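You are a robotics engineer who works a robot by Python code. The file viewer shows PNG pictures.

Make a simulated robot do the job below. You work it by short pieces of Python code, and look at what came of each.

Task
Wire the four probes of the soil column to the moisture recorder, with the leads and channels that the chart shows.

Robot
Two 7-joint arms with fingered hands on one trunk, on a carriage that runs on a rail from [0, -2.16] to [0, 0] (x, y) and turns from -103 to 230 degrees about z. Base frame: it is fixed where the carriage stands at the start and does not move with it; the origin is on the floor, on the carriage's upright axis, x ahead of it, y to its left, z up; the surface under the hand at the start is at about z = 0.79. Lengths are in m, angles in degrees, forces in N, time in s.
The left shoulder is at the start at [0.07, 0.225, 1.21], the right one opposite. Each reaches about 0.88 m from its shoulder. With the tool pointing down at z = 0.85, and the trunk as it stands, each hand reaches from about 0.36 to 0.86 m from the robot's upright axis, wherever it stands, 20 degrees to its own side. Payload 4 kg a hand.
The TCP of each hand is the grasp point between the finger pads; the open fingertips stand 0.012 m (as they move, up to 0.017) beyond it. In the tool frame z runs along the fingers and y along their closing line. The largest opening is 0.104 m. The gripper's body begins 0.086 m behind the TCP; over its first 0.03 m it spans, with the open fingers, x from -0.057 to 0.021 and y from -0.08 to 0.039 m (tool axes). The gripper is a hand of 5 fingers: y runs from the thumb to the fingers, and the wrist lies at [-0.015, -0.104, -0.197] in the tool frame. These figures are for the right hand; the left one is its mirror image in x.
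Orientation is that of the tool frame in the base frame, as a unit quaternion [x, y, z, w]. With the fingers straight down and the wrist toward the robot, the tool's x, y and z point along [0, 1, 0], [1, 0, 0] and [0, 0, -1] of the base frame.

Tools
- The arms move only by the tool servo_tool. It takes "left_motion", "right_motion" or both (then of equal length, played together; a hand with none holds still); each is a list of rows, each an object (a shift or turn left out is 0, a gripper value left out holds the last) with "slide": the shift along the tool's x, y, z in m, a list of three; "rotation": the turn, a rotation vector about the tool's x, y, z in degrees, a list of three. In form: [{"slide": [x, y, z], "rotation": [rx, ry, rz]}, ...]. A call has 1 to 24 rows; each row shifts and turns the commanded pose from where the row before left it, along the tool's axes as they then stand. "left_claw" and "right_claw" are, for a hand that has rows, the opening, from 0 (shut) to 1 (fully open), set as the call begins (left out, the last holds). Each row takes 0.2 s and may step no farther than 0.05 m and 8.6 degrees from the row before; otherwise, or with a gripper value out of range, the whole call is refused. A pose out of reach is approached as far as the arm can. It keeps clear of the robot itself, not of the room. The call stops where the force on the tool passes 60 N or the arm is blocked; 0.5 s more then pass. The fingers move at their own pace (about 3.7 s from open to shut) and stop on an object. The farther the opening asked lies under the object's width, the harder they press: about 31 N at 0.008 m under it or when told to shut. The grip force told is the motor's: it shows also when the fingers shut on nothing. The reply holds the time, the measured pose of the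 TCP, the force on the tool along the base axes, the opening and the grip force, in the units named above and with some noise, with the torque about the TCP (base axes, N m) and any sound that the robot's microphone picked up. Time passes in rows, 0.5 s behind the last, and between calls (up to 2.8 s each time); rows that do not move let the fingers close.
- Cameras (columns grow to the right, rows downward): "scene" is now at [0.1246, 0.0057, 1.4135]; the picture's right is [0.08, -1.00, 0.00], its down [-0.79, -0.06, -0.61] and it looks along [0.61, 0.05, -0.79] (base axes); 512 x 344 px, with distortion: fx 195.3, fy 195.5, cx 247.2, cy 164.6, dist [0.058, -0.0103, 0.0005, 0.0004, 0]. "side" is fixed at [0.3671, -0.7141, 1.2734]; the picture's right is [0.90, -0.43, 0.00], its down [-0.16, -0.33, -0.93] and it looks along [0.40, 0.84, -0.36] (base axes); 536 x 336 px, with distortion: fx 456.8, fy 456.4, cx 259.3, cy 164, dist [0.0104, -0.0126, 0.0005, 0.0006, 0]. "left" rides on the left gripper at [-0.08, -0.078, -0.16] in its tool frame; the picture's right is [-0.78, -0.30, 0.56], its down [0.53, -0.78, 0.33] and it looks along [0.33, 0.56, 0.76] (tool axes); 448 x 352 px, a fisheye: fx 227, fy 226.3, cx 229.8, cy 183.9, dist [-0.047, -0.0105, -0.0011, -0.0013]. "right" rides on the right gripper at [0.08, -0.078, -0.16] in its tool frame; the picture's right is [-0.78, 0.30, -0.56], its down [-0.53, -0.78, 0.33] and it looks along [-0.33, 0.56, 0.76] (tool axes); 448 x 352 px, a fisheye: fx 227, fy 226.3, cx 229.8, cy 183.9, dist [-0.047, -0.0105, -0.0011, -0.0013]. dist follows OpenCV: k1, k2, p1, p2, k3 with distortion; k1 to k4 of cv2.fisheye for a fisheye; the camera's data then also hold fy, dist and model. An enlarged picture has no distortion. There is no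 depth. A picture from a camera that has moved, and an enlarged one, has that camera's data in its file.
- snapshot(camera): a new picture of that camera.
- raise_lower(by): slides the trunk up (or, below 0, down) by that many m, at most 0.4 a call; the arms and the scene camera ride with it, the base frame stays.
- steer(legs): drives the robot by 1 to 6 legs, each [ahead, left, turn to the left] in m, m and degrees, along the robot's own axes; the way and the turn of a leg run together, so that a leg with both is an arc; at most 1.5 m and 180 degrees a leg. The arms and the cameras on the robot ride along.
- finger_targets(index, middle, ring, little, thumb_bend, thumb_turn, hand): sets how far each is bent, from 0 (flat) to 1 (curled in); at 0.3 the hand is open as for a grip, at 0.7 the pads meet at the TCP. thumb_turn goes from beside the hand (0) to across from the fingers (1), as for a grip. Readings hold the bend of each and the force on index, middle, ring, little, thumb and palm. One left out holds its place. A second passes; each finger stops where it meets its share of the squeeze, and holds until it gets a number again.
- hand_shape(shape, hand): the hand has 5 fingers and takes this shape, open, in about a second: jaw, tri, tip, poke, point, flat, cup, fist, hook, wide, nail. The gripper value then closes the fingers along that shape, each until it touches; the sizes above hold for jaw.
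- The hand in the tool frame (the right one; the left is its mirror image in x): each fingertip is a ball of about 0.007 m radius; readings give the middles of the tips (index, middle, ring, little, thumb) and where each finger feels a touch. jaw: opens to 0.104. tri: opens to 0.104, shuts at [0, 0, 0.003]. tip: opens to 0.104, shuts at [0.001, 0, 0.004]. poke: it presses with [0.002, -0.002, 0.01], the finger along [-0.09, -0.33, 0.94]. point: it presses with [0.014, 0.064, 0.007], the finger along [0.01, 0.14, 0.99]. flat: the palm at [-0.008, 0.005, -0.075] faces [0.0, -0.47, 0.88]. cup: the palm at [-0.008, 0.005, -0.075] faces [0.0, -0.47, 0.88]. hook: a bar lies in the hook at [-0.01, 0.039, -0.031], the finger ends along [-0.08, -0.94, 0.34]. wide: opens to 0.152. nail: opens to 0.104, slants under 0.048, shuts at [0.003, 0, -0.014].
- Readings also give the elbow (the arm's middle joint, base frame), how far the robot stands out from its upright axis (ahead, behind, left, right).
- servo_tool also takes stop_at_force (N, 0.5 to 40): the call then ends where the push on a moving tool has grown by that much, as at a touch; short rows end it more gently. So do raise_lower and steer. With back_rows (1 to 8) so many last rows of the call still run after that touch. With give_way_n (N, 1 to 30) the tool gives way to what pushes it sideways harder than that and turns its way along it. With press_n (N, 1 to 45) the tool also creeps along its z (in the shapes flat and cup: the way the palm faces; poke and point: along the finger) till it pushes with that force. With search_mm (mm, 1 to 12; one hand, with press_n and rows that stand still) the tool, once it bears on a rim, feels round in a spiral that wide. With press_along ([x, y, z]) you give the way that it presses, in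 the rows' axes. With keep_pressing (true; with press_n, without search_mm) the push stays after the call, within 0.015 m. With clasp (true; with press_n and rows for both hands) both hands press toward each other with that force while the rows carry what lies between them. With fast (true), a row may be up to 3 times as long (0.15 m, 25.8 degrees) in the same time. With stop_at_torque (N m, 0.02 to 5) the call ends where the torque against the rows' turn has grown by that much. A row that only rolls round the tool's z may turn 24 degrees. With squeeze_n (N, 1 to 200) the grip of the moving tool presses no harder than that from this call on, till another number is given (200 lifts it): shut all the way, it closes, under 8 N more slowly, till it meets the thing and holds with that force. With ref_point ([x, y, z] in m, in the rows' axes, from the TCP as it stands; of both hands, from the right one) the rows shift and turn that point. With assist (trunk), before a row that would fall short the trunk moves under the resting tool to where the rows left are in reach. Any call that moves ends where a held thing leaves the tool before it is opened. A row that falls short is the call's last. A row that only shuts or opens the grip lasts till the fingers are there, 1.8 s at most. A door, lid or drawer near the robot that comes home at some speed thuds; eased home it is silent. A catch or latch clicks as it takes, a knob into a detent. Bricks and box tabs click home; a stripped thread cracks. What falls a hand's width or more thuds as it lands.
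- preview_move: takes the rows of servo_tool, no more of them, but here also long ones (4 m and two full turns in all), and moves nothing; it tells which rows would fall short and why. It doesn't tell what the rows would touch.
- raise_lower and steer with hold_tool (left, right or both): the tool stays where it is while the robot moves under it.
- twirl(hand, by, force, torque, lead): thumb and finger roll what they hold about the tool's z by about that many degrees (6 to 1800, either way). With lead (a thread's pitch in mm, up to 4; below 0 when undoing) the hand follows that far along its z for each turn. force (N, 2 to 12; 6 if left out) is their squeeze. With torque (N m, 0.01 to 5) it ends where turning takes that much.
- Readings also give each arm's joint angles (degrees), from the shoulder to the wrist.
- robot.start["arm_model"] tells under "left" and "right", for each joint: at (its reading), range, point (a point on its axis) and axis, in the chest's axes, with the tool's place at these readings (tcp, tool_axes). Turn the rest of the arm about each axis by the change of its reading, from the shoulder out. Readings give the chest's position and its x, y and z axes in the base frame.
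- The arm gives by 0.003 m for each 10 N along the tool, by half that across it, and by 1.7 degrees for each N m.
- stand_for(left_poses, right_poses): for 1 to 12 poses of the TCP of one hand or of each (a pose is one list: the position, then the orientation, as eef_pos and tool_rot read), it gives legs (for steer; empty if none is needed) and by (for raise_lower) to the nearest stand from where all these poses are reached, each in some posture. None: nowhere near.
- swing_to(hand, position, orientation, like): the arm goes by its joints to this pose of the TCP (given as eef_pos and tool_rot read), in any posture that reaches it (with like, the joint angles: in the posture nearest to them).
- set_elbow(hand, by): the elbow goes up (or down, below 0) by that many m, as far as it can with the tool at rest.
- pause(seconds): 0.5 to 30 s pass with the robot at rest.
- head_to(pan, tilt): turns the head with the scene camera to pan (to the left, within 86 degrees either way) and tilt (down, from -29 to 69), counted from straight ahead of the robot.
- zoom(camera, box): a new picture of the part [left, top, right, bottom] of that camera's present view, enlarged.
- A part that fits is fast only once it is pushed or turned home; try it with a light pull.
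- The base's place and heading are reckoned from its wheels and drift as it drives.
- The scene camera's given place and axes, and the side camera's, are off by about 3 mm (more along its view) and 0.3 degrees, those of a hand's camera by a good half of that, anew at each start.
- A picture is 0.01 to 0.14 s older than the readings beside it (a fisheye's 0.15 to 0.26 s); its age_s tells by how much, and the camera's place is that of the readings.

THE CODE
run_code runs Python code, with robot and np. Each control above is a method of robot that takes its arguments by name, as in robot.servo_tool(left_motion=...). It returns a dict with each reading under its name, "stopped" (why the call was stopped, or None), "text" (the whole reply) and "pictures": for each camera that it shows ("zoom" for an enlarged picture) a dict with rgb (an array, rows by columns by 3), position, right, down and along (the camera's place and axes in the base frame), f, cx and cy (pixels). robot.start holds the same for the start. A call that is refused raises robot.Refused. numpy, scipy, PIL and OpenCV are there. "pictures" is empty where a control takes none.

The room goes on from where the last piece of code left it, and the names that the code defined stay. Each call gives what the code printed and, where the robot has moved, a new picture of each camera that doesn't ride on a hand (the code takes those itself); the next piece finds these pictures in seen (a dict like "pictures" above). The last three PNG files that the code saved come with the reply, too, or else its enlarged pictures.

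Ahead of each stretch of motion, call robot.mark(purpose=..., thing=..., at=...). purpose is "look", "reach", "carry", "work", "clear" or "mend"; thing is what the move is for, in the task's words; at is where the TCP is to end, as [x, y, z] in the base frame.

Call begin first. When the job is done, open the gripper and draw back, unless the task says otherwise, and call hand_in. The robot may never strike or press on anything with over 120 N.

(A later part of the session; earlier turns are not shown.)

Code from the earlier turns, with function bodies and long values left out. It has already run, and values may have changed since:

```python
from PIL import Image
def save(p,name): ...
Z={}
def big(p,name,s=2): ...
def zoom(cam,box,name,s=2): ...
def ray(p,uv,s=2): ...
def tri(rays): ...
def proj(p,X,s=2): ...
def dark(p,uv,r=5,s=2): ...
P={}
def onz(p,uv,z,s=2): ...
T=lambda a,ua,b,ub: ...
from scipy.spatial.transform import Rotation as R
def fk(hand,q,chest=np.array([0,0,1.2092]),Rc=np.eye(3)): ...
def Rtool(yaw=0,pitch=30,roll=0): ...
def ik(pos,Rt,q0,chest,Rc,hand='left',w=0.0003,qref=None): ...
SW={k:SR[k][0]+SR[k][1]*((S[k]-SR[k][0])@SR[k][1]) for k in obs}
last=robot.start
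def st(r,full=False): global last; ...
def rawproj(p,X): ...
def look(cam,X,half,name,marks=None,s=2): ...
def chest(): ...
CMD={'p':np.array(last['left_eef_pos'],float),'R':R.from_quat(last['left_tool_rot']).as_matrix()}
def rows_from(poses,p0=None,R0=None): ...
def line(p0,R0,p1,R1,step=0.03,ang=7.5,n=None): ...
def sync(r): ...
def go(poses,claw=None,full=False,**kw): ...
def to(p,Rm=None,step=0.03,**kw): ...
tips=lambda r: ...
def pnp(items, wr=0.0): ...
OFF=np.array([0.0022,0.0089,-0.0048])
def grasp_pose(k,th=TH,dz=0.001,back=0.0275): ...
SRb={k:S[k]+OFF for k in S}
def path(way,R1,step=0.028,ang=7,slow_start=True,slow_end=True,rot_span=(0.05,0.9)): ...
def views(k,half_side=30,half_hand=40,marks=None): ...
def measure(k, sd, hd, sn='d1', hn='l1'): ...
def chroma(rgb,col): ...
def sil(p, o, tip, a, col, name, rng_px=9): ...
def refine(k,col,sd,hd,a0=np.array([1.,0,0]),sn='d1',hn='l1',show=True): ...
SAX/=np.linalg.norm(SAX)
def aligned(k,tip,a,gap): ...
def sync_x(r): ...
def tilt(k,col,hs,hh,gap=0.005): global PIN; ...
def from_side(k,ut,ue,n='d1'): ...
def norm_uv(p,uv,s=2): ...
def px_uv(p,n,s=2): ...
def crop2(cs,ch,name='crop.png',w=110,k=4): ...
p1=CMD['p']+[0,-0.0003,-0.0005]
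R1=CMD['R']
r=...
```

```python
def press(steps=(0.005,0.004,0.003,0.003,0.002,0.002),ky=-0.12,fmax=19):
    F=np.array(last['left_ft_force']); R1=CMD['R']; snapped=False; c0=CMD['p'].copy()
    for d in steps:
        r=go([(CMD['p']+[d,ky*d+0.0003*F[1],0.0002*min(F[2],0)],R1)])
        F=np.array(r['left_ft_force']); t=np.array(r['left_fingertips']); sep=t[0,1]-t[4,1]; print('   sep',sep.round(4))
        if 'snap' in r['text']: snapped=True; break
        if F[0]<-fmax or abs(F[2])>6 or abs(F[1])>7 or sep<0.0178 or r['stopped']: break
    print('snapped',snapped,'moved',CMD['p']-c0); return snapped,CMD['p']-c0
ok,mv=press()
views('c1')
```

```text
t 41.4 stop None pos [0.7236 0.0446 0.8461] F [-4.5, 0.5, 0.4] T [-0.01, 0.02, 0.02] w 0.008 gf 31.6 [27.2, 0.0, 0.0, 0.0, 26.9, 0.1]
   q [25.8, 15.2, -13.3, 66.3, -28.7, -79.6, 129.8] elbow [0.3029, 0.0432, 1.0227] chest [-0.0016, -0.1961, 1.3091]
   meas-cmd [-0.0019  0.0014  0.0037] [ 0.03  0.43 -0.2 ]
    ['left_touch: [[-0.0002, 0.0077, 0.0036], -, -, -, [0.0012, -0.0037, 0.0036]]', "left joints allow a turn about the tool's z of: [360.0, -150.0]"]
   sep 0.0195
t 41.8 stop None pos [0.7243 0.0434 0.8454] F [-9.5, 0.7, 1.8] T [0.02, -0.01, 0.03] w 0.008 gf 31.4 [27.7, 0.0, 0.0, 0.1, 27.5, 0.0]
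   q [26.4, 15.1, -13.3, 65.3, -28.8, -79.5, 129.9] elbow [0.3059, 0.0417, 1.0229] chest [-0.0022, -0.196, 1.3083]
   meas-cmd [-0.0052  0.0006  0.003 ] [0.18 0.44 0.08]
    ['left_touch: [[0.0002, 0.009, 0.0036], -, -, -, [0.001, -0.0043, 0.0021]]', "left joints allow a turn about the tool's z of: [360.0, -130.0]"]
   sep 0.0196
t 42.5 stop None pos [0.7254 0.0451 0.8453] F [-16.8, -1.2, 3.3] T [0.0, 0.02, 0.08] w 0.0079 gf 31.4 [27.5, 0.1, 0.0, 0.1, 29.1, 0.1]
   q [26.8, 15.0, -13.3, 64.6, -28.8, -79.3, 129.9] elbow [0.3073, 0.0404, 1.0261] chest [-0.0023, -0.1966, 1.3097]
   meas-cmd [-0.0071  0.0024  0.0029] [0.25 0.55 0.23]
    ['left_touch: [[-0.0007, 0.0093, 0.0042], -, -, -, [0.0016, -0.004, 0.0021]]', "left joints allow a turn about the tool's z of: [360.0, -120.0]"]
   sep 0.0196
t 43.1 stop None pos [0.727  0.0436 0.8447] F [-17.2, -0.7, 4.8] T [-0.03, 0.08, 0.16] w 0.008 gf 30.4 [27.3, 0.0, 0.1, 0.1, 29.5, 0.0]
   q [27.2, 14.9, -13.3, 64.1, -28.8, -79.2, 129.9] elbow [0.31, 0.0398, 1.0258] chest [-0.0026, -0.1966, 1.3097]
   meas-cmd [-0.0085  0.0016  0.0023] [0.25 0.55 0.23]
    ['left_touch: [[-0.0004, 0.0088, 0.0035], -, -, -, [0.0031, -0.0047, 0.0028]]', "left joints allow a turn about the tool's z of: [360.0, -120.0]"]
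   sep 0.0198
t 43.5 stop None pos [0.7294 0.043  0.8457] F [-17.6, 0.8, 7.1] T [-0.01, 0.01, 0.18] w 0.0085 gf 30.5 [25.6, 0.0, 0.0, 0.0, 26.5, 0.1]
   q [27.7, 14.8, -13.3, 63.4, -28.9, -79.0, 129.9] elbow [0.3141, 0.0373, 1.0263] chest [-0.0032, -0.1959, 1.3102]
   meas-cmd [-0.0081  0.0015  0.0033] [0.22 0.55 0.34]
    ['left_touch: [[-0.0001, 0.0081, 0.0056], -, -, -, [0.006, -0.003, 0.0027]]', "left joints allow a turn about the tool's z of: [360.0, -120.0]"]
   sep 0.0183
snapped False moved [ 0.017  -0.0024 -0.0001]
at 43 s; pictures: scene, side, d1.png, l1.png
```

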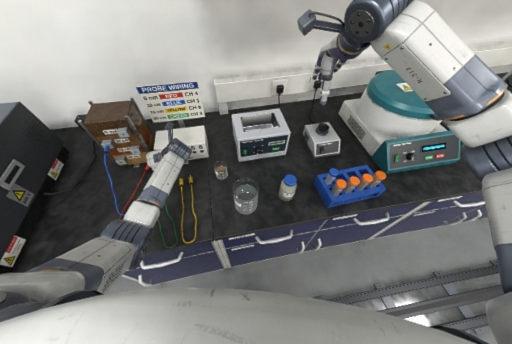

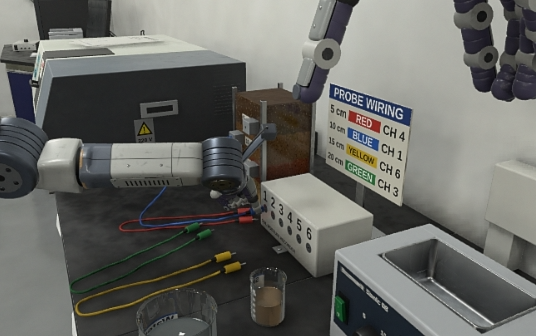

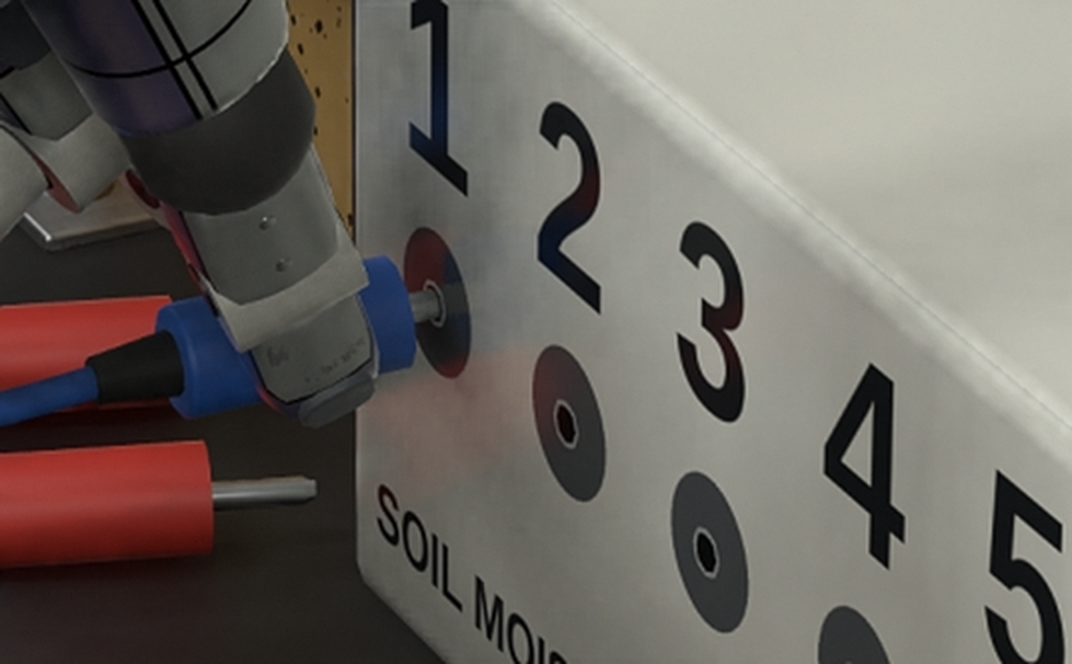

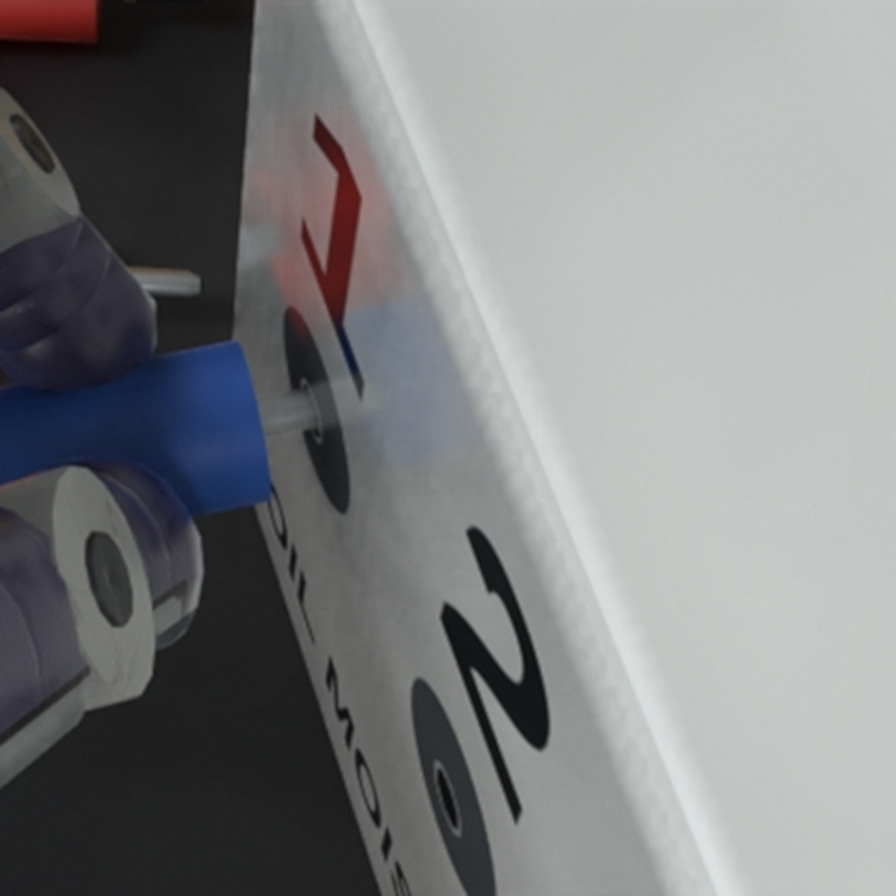

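```python
tilt('c1','b',(433,303),(314,411))
c=CMD['p'].copy(); R1=CMD['R']
robot.mark(purpose='mend',thing='blue lead plug in channel 1',at=[float(v) for v in c+[-0.012,0.0015,-0.002]])
r=go([(c+[-0.006,0.001,0.0005],R1),(c+[-0.010,0.0018,0.0005],R1)])
r=go([(c+[-0.010,0.0018,0.0005],R1)]*2+[(c+[-0.0135,0.0025,-0.0025],R1)]*2,claw=0.18,full=True)
views('c1',marks=[tips(r)[0],tips(r)[4]])
```

```text
tip-hole mm [0.   0.02 0.01] res [-0. -0. -0.] yaw -6.16 pitch up 3.77 rad 0.00684 n [22, 18] med 0.019
tip in tool [-0.0058  0.0064  0.0062]
t 44.3 stop None pos [0.7286 0.0435 0.8474] F [-0.4, 0.4, 3.0] T [0.01, -0.06, 0.06] w 0.0082 gf 30.7 [25.4, 0.0, 0.0, 0.0, 24.6, 0.0]
   q [26.4, 15.1, -13.0, 65.6, -29.0, -79.2, 129.8] elbow [0.3085, 0.0397, 1.0247] chest [-0.0004, -0.1961, 1.3086]
   meas-cmd [0.0011 0.0002 0.0045] [0.08 0.07 0.05]
    ['left_touch: [[0.0007, 0.0071, 0.0056], -, -, -, [0.0042, -0.0036, 0.0032]]', "left joints allow a turn about the tool's z of: [360.0, -150.0]"]
t 45.8 stop None pos [0.7248 0.0446 0.842 ] F [0.7, -0.3, 0.0] T [0.03, 0.0, -0.02] w 0.017 gf 0.2 [0.4, 0.0, 0.0, 0.1, 0.5, 0.0]
   q [25.8, 15.1, -13.0, 65.8, -29.0, -78.9, 130.0] elbow [0.3065, 0.041, 1.0179] chest [-0.0008, -0.1964, 1.3095]
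   tips [[-0.0009, 0.0143, 0.0034], [0.0094, -0.0025, -0.0579], [0.0253, -0.0044, -0.0644], [0.0371, -0.0065, -0.0695], [0.0021, -0.0128, 0.0016]] [0.64, 1.0, 1.0, 1.0, 0.64, 1.0]
   meas-cmd [0.0008 0.0006 0.0021] [ 0.03  0.43 -0.2 ]
    ['left_touch: [[-0.0013, 0.008, 0.0033], -, -, -, [0.0026, -0.0058, 0.0017]]', "left joints allow a turn about the tool's z of: [360.0, -150.0]"]
at 46 s; pictures: scene, side, fit.png, d1.png, l1.png
```

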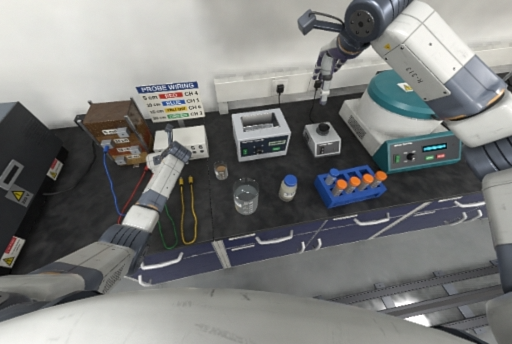

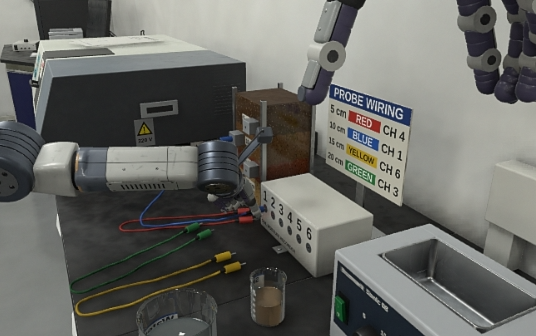

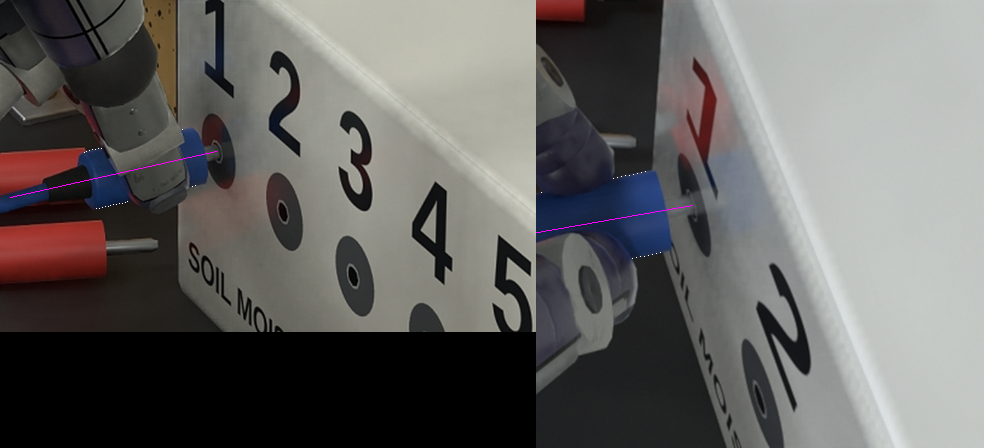

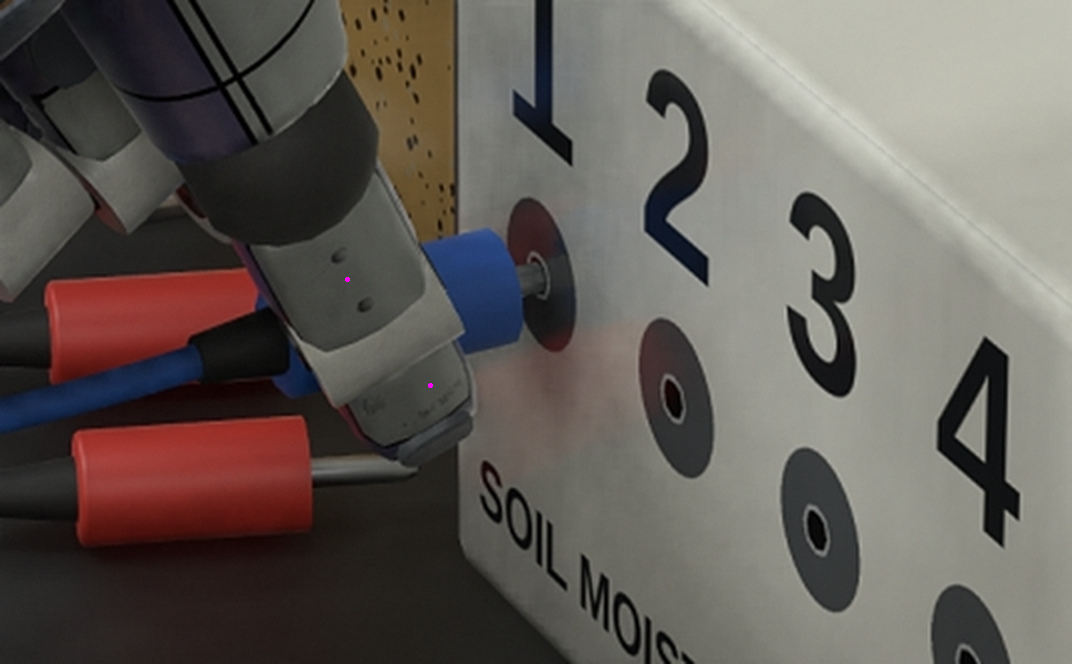

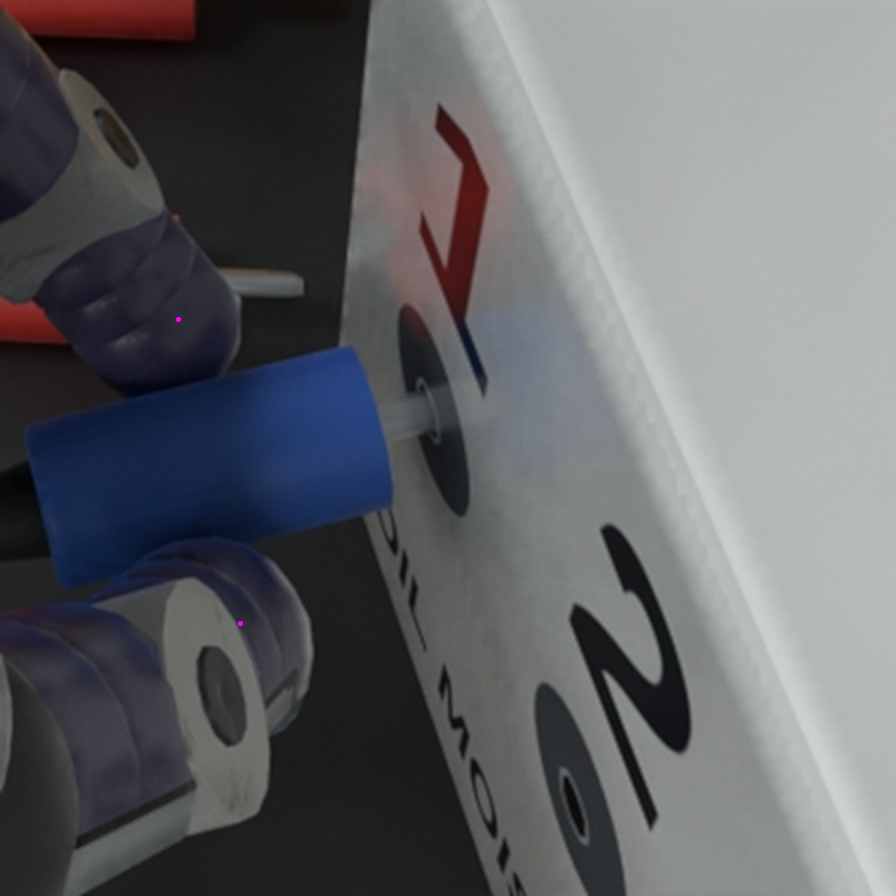

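```python
tilt('c1','b',(538,274),(430,410))
r=go([(CMD['p']+[0.001,0,0.0008],R1)]*3,claw=0,full=True)
views('c1')
```

```text
tip-hole mm [ 0.02  0.03 -0.09] res [0. 0. 0.] yaw -1.63 pitch up 2.61 rad 0.00683 n [18, 54] med 0.023
tip in tool [-0.0182  0.0033  0.0118]
t 46.9 stop None pos [0.725  0.0447 0.8424] F [0.2, -0.2, 0.8] T [-0.02, -0.01, 0.02] w 0.0117 gf 31.3 [26.3, 0.0, 0.1, 0.1, 26.4, 0.0]
   q [25.8, 15.1, -13.0, 65.8, -28.9, -79.0, 129.9] elbow [0.3065, 0.041, 1.0179] chest [-0.0007, -0.1963, 1.3095]
   tips [[0.0002, 0.0106, 0.0026], [0.0077, -0.0042, -0.0535], [0.0253, -0.0072, -0.0602], [0.0355, -0.0068, -0.0655], [-0.0004, -0.0113, 0.0019]] [0.68, 0.97, 0.98, 0.99, 0.66, 1.0]
   meas-cmd [-0.      0.0007  0.0017] [ 0.03  0.43 -0.2 ]
    ['left_mean force: [0.19, 0.05, 0.12]', 'left_touch: [[-0.0011, 0.0075, 0.003], -, -, -, [-0.0002, -0.0052, 0.0019]]', 'right_mean force: [-0.02, -0.4, 0.1]', "left joints allow a turn about the tool's z of: [360.0, -150.0]"]
at 47 s; pictures: scene, side, fit.png, d1.png, l1.png
```

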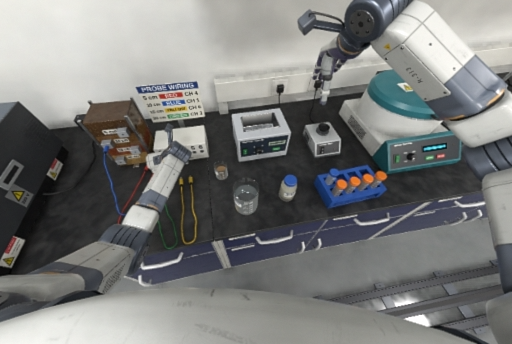

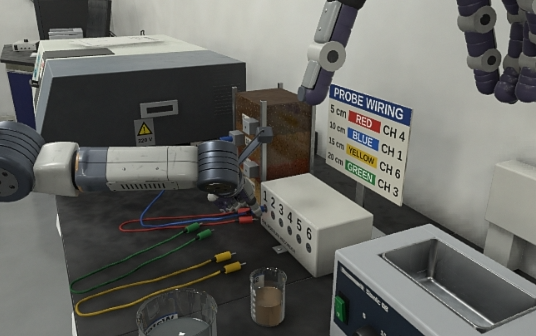

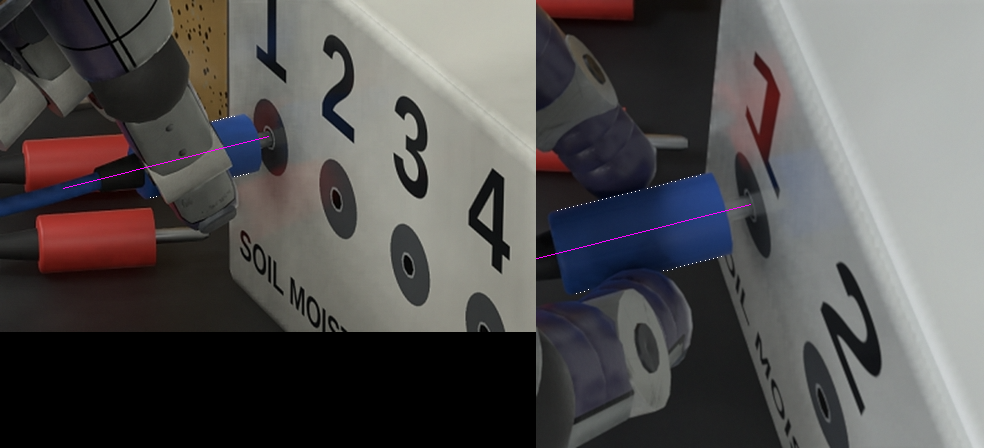

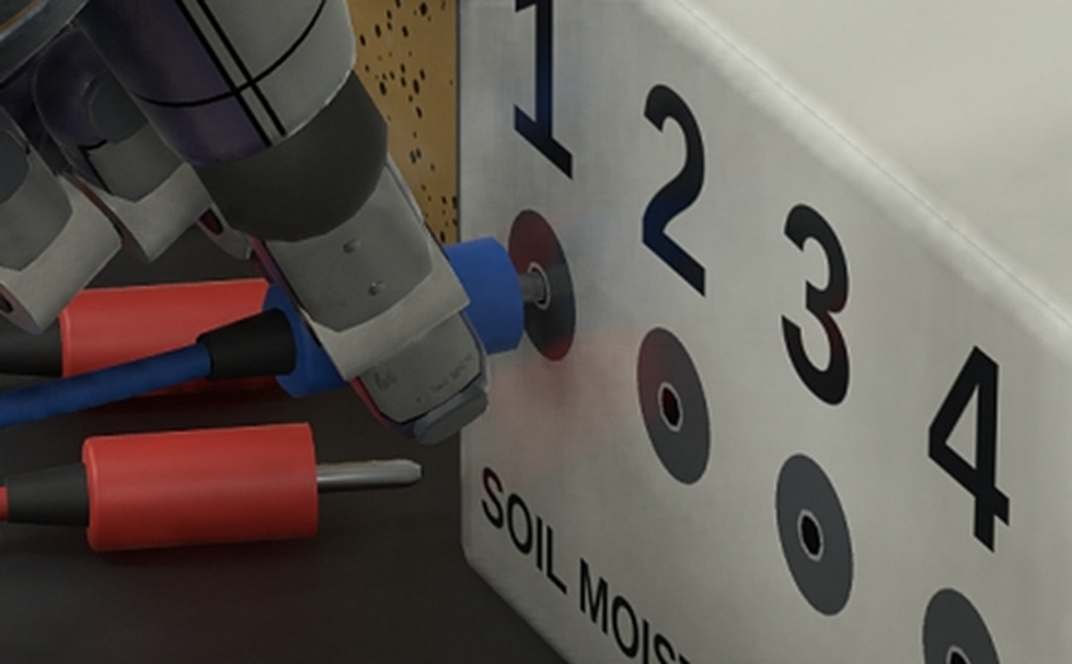

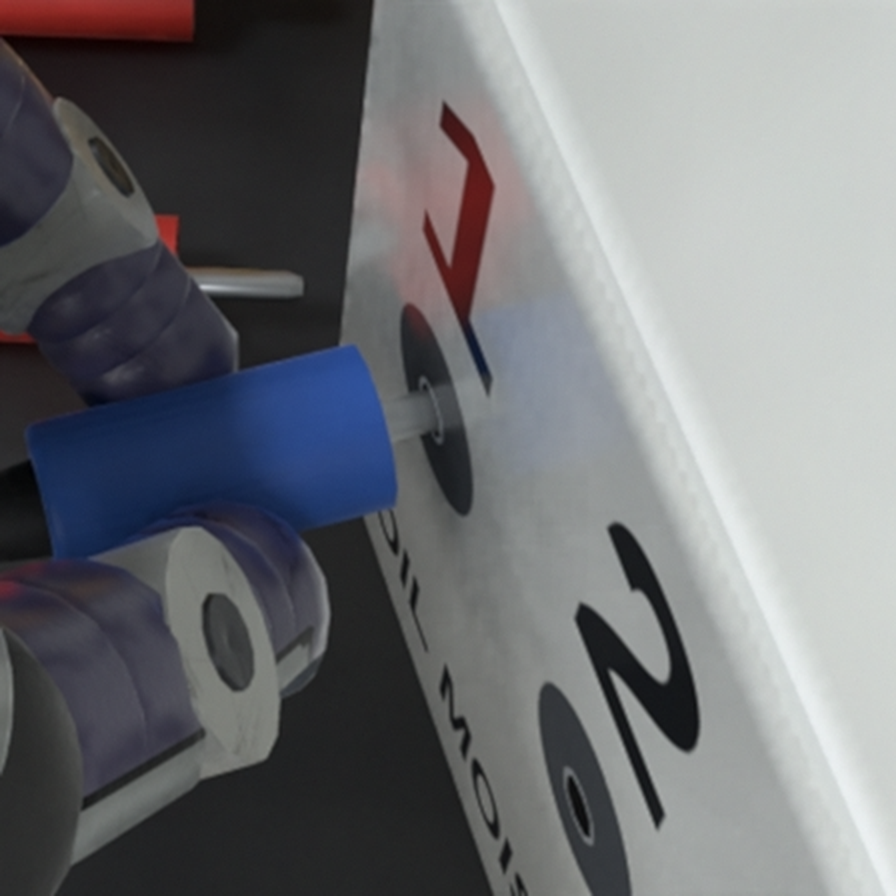

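```python
x,a=tilt('c1','b',(540,285),(433,409))
def press(steps=(0.005,0.004,0.003,0.002,0.002,0.002),ky=-0.2,kz=0.0,kyaw=0.25,fmax=20,first=(0,0,0),pitch=0):
    F=np.zeros(3); Tq=np.zeros(3); snapped=False; c0=CMD['p'].copy()
    for i,d in enumerate(steps):
        k=1 if F[0]>-12 else 0.3
        Mz=Tq[2]+0.001*F[0]
        R1=R.from_euler('zy',[k*kyaw*d*1000+np.clip(8*Mz,-1,1),pitch if i==0 else 0],degrees=True).as_matrix()@CMD['R']
        r=go([(CMD['p']+[d,k*ky*d+0.0003*F[1],k*kz*d+0.0003*F[2]]+(np.array(first) if i==0 else 0),R1)])
        F=np.array(r['left_ft_force']); Tq=np.array(r['left_wrist_torque']); t=np.array(r['left_fingertips']); sep=t[0,1]-t[4,1]; print('   sep',sep.round(4),t[0],t[4])
        if 'snap' in r['text']: snapped=True; break
        if F[0]<-fmax or abs(F[2])>6 or abs(F[1])>7 or sep<0.0178 or r['stopped']: break
    print('snapped',snapped,'moved',CMD['p']-c0); return snapped,CMD['p']-c0
robot.mark(purpose='work',thing='blue lead plug into channel 1',at=[float(v) for v in CMD['p']+SAX*0.005])
cA,RA=CMD['p'].copy(),CMD['R'].copy()
ok,mv=press(steps=(0.005,0.004,0.003),first=(0,-0.0006,0.0008),pitch=2)
views('c1')
```

```text
tip-hole mm [ 0.01  0.01 -0.03] res [-0. -0. -0.] yaw 0.05 pitch up -0.69 rad 0.00687 n [16, 46] med 0.018
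tip in tool [-0.017   0.0034  0.0118]
t 47.6 stop None pos [0.7259 0.0445 0.8428] F [-7.7, 1.5, 0.0] T [0.01, 0.01, 0.05] w 0.0113 gf 30.4 [27.9, 0.0, 0.0, 0.1, 26.3, 0.0]
   q [28.0, 14.3, -12.7, 63.1, -28.7, -80.4, 129.1] elbow [0.3139, 0.032, 1.0258] chest [-0.0012, -0.1961, 1.3091]
   meas-cmd [-0.0041  0.0021  0.0013] [-0.   0.1 -0. ]
    ['left_touch: [[-0.0017, 0.0081, 0.0035], -, -, -, [0.0025, -0.0065, 0.0021]]', "left joints allow a turn about the tool's z of: [360.0, -100.0]"]
   sep 0.0211 [0.0002 0.0106 0.0026] [ 0.0019 -0.0105  0.002 ]
t 48.3 stop None pos [0.7288 0.0442 0.8419] F [-11.9, 0.9, -0.4] T [-0.02, 0.01, 0.08] w 0.0112 gf 31.0 [29.0, 0.0, 0.0, 0.1, 27.7, 0.1]
   q [29.3, 13.7, -12.7, 61.0, -29.3, -81.1, 130.2] elbow [0.32, 0.0294, 1.0268] chest [-0.0014, -0.1954, 1.3089]
   meas-cmd [-0.0052  0.0021  0.0004] [ 0.07  0.43 -0.  ]
    ['left_touch: [[-0.0001, 0.0067, 0.0032], -, -, -, [0.0017, -0.0064, 0.003]]', "left joints allow a turn about the tool's z of: [360.0, -90.0]"]
   sep 0.0211 [0.0002 0.0106 0.0026] [ 0.0019 -0.0105  0.002 ]
t 48.9 stop None pos [0.7309 0.0439 0.8419] F [-11.5, 2.0, 0.2] T [0.04, 0.0, 0.06] w 0.0113 gf 31.1 [29.2, 0.0, 0.1, 0.0, 28.6, 0.0]
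   q [30.5, 13.1, -12.6, 59.0, -29.9, -81.2, 131.4] elbow [0.323, 0.0249, 1.0317] chest [-0.002, -0.1955, 1.3098]
   meas-cmd [-0.0061  0.0022  0.0005] [0.02 0.29 0.12]
    ['left_touch: [[0.0001, 0.0079, 0.0022], -, -, -, [0.0014, -0.0057, 0.0023]]', "left joints allow a turn about the tool's z of: [360.0, -80.0]", 'heard: snap']
   sep 0.0211 [0.0002 0.0106 0.0026] [ 0.0019 -0.0105  0.002 ]
snapped True moved [ 0.012  -0.0023  0.0007]
at 49 s; pictures: scene, side, fit.png, d1.png, l1.png
```

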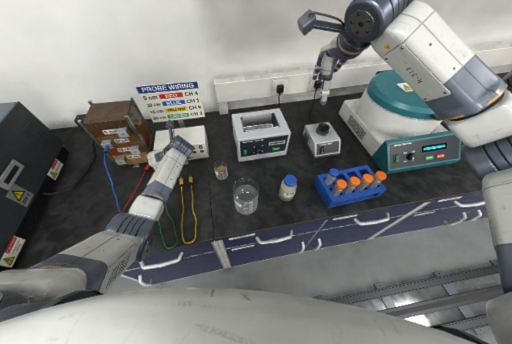

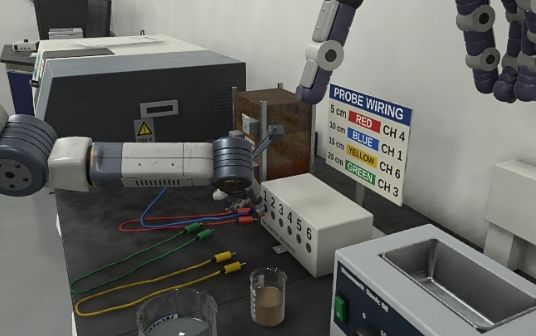

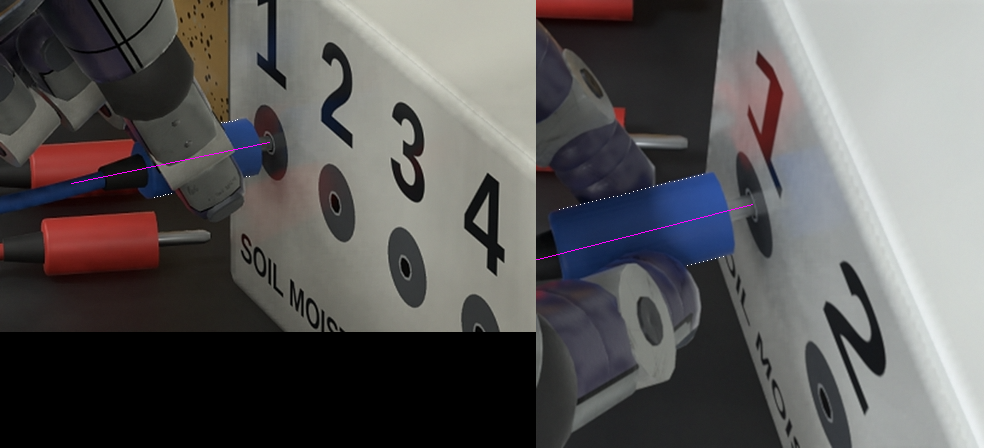

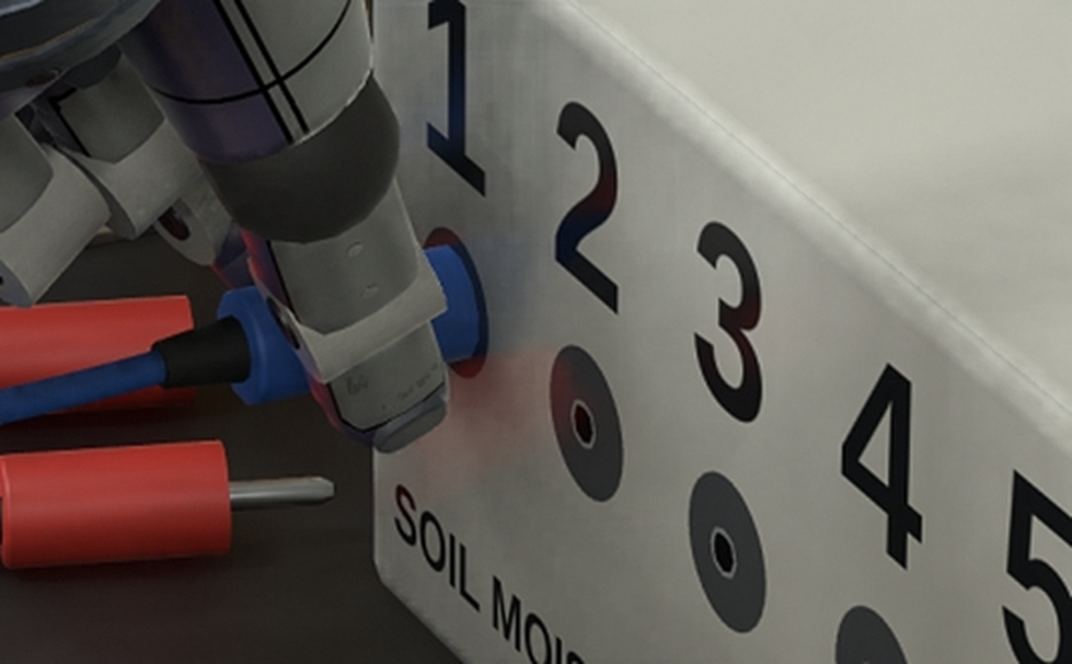

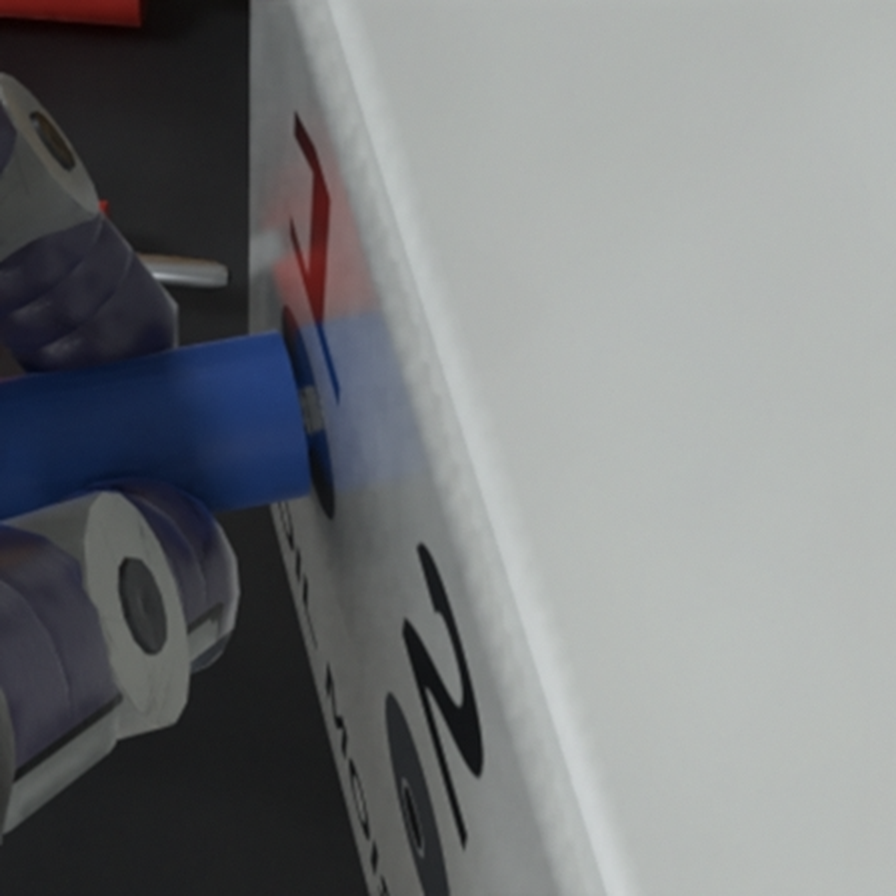

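```python
r=go([(CMD['p']+[0.002,0,0],CMD['R'])]*2)
look('left',SRb['c1'],25,'l1');
```

```text
t 49.3 stop None pos [0.7311 0.0438 0.8419] F [-13.6, 0.5, -0.1] T [0.05, 0.03, 0.09] w 0.0112 gf 30.6 [28.8, 0.1, 0.0, 0.0, 28.6, 0.1]
   q [30.8, 13.1, -12.6, 58.5, -29.9, -81.0, 131.4] elbow [0.3242, 0.0252, 1.034] chest [-0.0019, -0.1956, 1.3092]
   meas-cmd [-0.0079  0.0021  0.0005] [0.01 0.4  0.12]
    ['left_touch: [[0.0002, 0.0081, 0.0031], -, -, -, [0.0022, -0.0067, 0.0021]]', "left joints allow a turn about the tool's z of: [360.0, -80.0]"]
at 49 s; pictures: scene, side, l1.png
```

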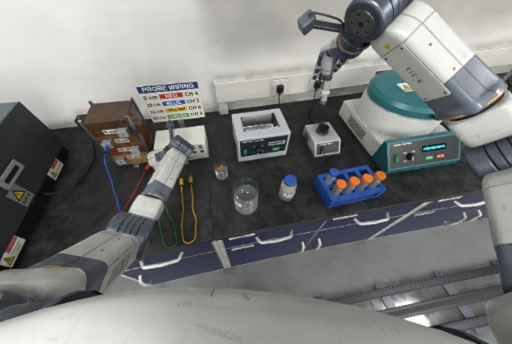

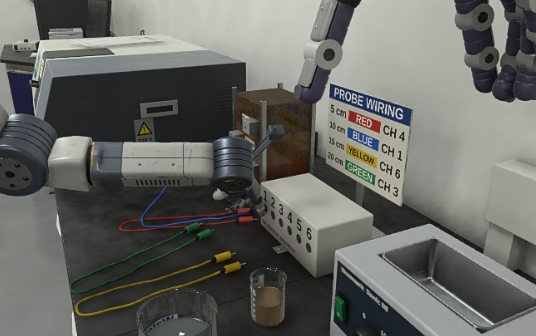

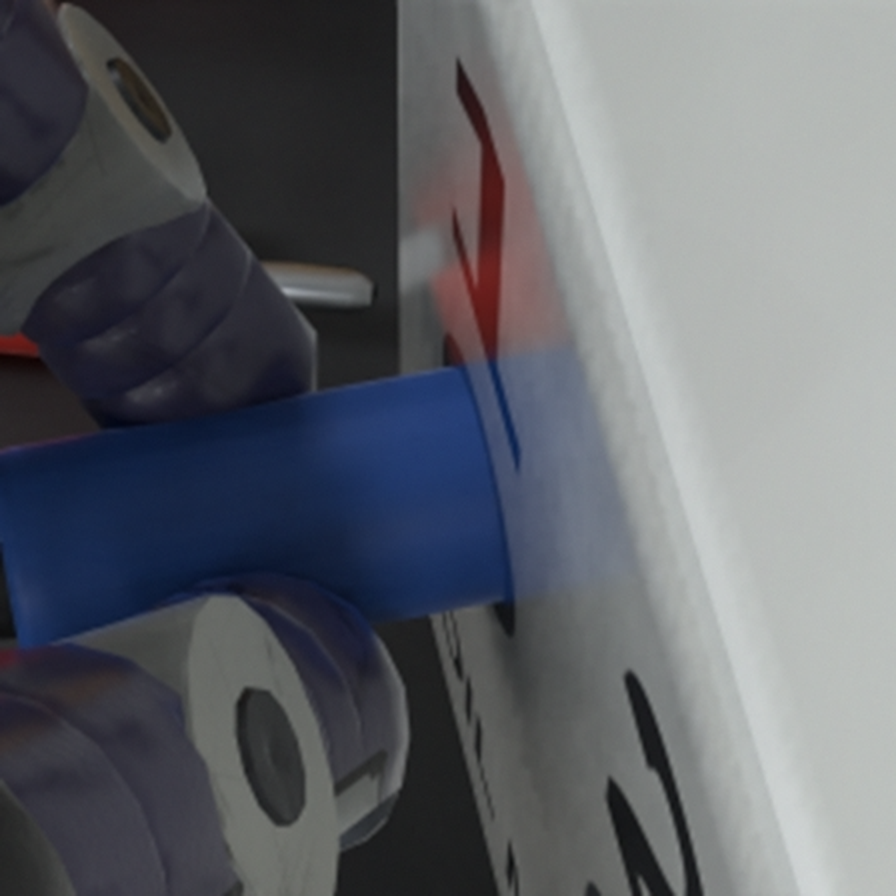

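```python
Rn=R.from_euler('z',-2.5,degrees=True).as_matrix()@CMD['R']; c=CMD['p'].copy()
pp=c+[-0.0115,0.0025,-0.0005]
r=go(line(c,CMD['R'],pp,Rn,n=2)+[(pp,Rn)]*2)
look('left',SRb['c1'],25,'l1')
m=[P[k][i] for k in P for i in (0,1) if k[0]!='b']
look('side',[0.62,0.10,0.82],75,'d1',m);
```

```text
t 50.2 stop None pos [0.7297 0.0452 0.8411] F [3.6, -1.4, 0.6] T [0.0, -0.02, -0.05] w 0.0111 gf 30.6 [26.3, 0.1, 0.0, 0.0, 28.3, 0.1]
   q [27.9, 14.3, -12.4, 63.0, -29.0, -80.0, 129.2] elbow [0.313, 0.032, 1.0239] chest [0.0007, -0.1967, 1.3103]
   meas-cmd [0.0022 0.001  0.0002] [-0.07 -0.15 -0.28]
    ['left_mean force: [4.59, -1.22, 0.19]', 'left_touch: [[-0.001, 0.0069, 0.0028], -, -, -, [-0.0011, -0.0055, 0.0018]]', 'right_mean force: [0.18, -0.19, 0.02]', "left joints allow a turn about the tool's z of: [360.0, -110.0]"]
at 50 s; pictures: scene, side, l1.png, d1.png
```

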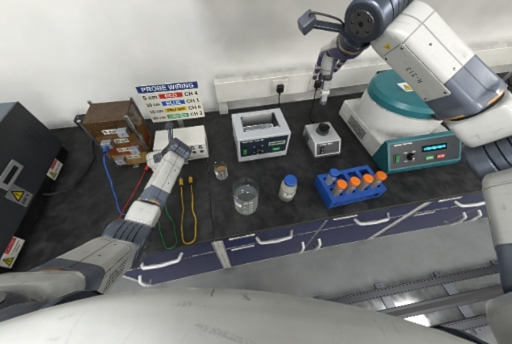

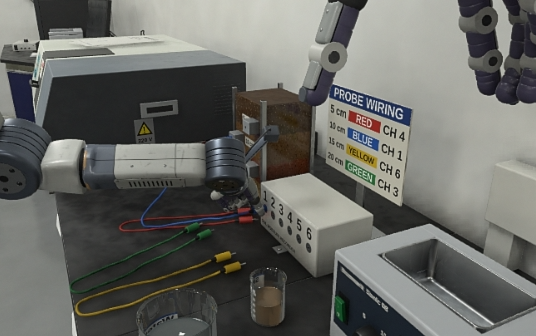

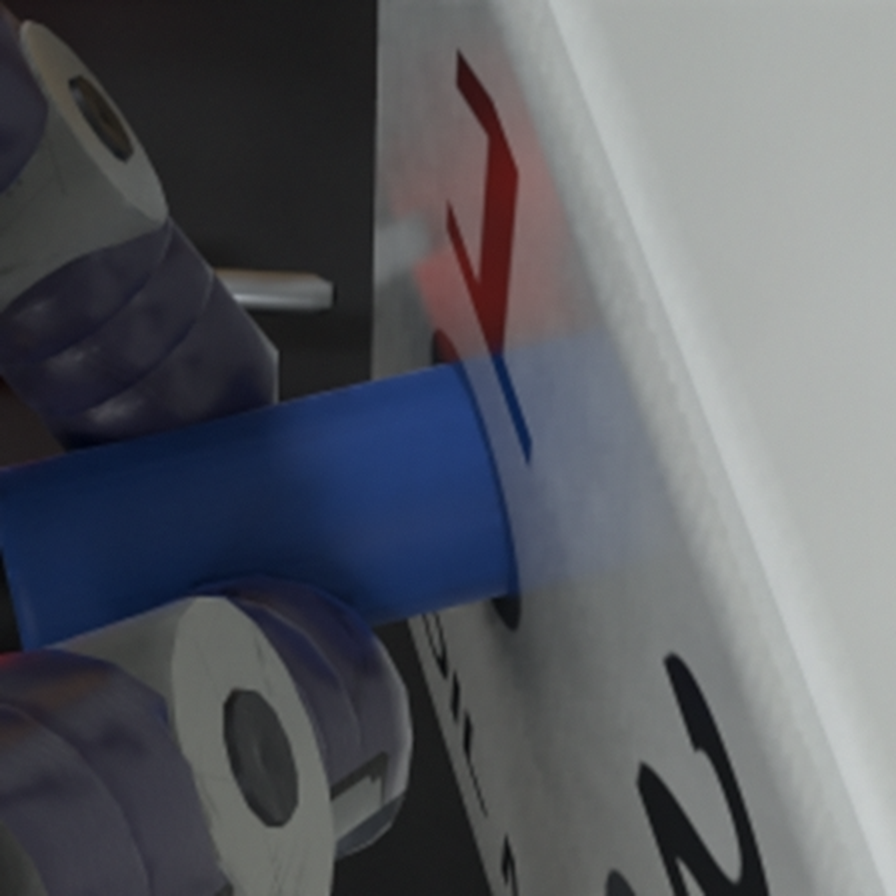

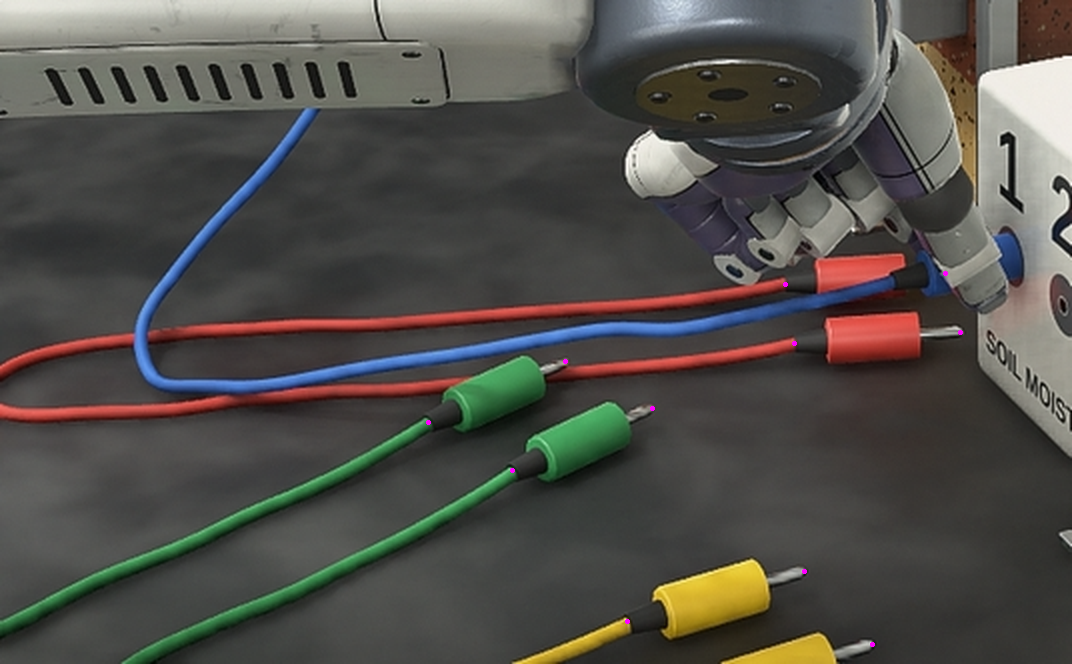

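```python
c=CMD['p'].copy(); Rn=CMD['R']
robot.mark(purpose='clear',thing='blue lead plug in channel 1',at=[float(v) for v in c+[-0.02,0,0.03]])
r=go([(c+[0.002,0,0],Rn)]*3,claw=0.21)
gp,gR=grasp_pose('g1')
robot.mark(purpose='reach',thing='green lead plug',at=[float(v) for v in gp])
ps=path([c+[-0.016,0,0.026],[0.665,0.04,0.878],[0.605,0.045,0.862]],gR)
print(robot.preview_move(left_motion=rows_from(ps))['text'])
r=go(ps+ps[-1:],full=True)
m=[P[k][i] for k in P for i in (0,1) if k[0]!='b']
look('side',[0.62,0.10,0.82],75,'d1',m)
look('left',[0.65,0.09,0.82],85,'l1',[v+OFF for v in m])
look('scene',[0.6,0.14,0.83],55,'s1',m);
```

```text
t 51.3 stop None pos [0.7285 0.0464 0.8416] F [-0.3, -0.1, 0.1] T [-0.02, 0.02, 0.0] w 0.0208 gf 0.0 [0.0, 0.1, 0.1, 0.1, 0.1, 0.1]
   q [28.1, 14.3, -12.4, 62.7, -29.0, -80.0, 129.2] elbow [0.3176, 0.0352, 1.026] chest [-0.0007, -0.1955, 1.3096]
   meas-cmd [-0.001   0.0022  0.0007] [0.08 0.1  0.  ]
    ['left_mean force: [-0.04, -0.61, -0.29]', 'right_mean force: [0.0, 0.2, 0.06]', "left joints allow a turn about the tool's z of: [360.0, -110.0]"]
every row is in reach
left fingertips at the last pose, as now bent (base frame): [[0.603, 0.06, 0.861], [0.568, 0.032, 0.907], [0.552, 0.023, 0.902], [0.54, 0.019, 0.9], [0.612, 0.032, 0.862]]
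t 53.3 stop None pos [0.6045 0.045  0.8628] F [0.7, -1.1, 0.0] T [-0.05, 0.02, 0.01] w 0.024 gf 0.1 [0.1, 0.0, 0.0, 0.0, 0.0, 0.0]
   q [12.2, 12.0, -11.4, 88.8, -35.6, -101.5, 137.8] elbow [0.2291, 0.0429, 0.9892] chest [-0.0006, -0.1956, 1.3097]
   tips [[0.0006, 0.0176, 0.0046], [0.0087, -0.0035, -0.0482], [0.0241, -0.0073, -0.0561], [0.036, -0.0081, -0.0625], [0.0009, -0.0184, 0.0029]] [0.62, 0.93, 0.95, 0.96, 0.61, 1.0]
   meas-cmd [-0.0005  0.      0.0008] [-0.15  0.31 -0.01]
    ["left joints allow a turn about the tool's z of: [180.0, -90.0]"]
at 53 s; pictures: scene, side, d1.png, l1.png, s1.png
```

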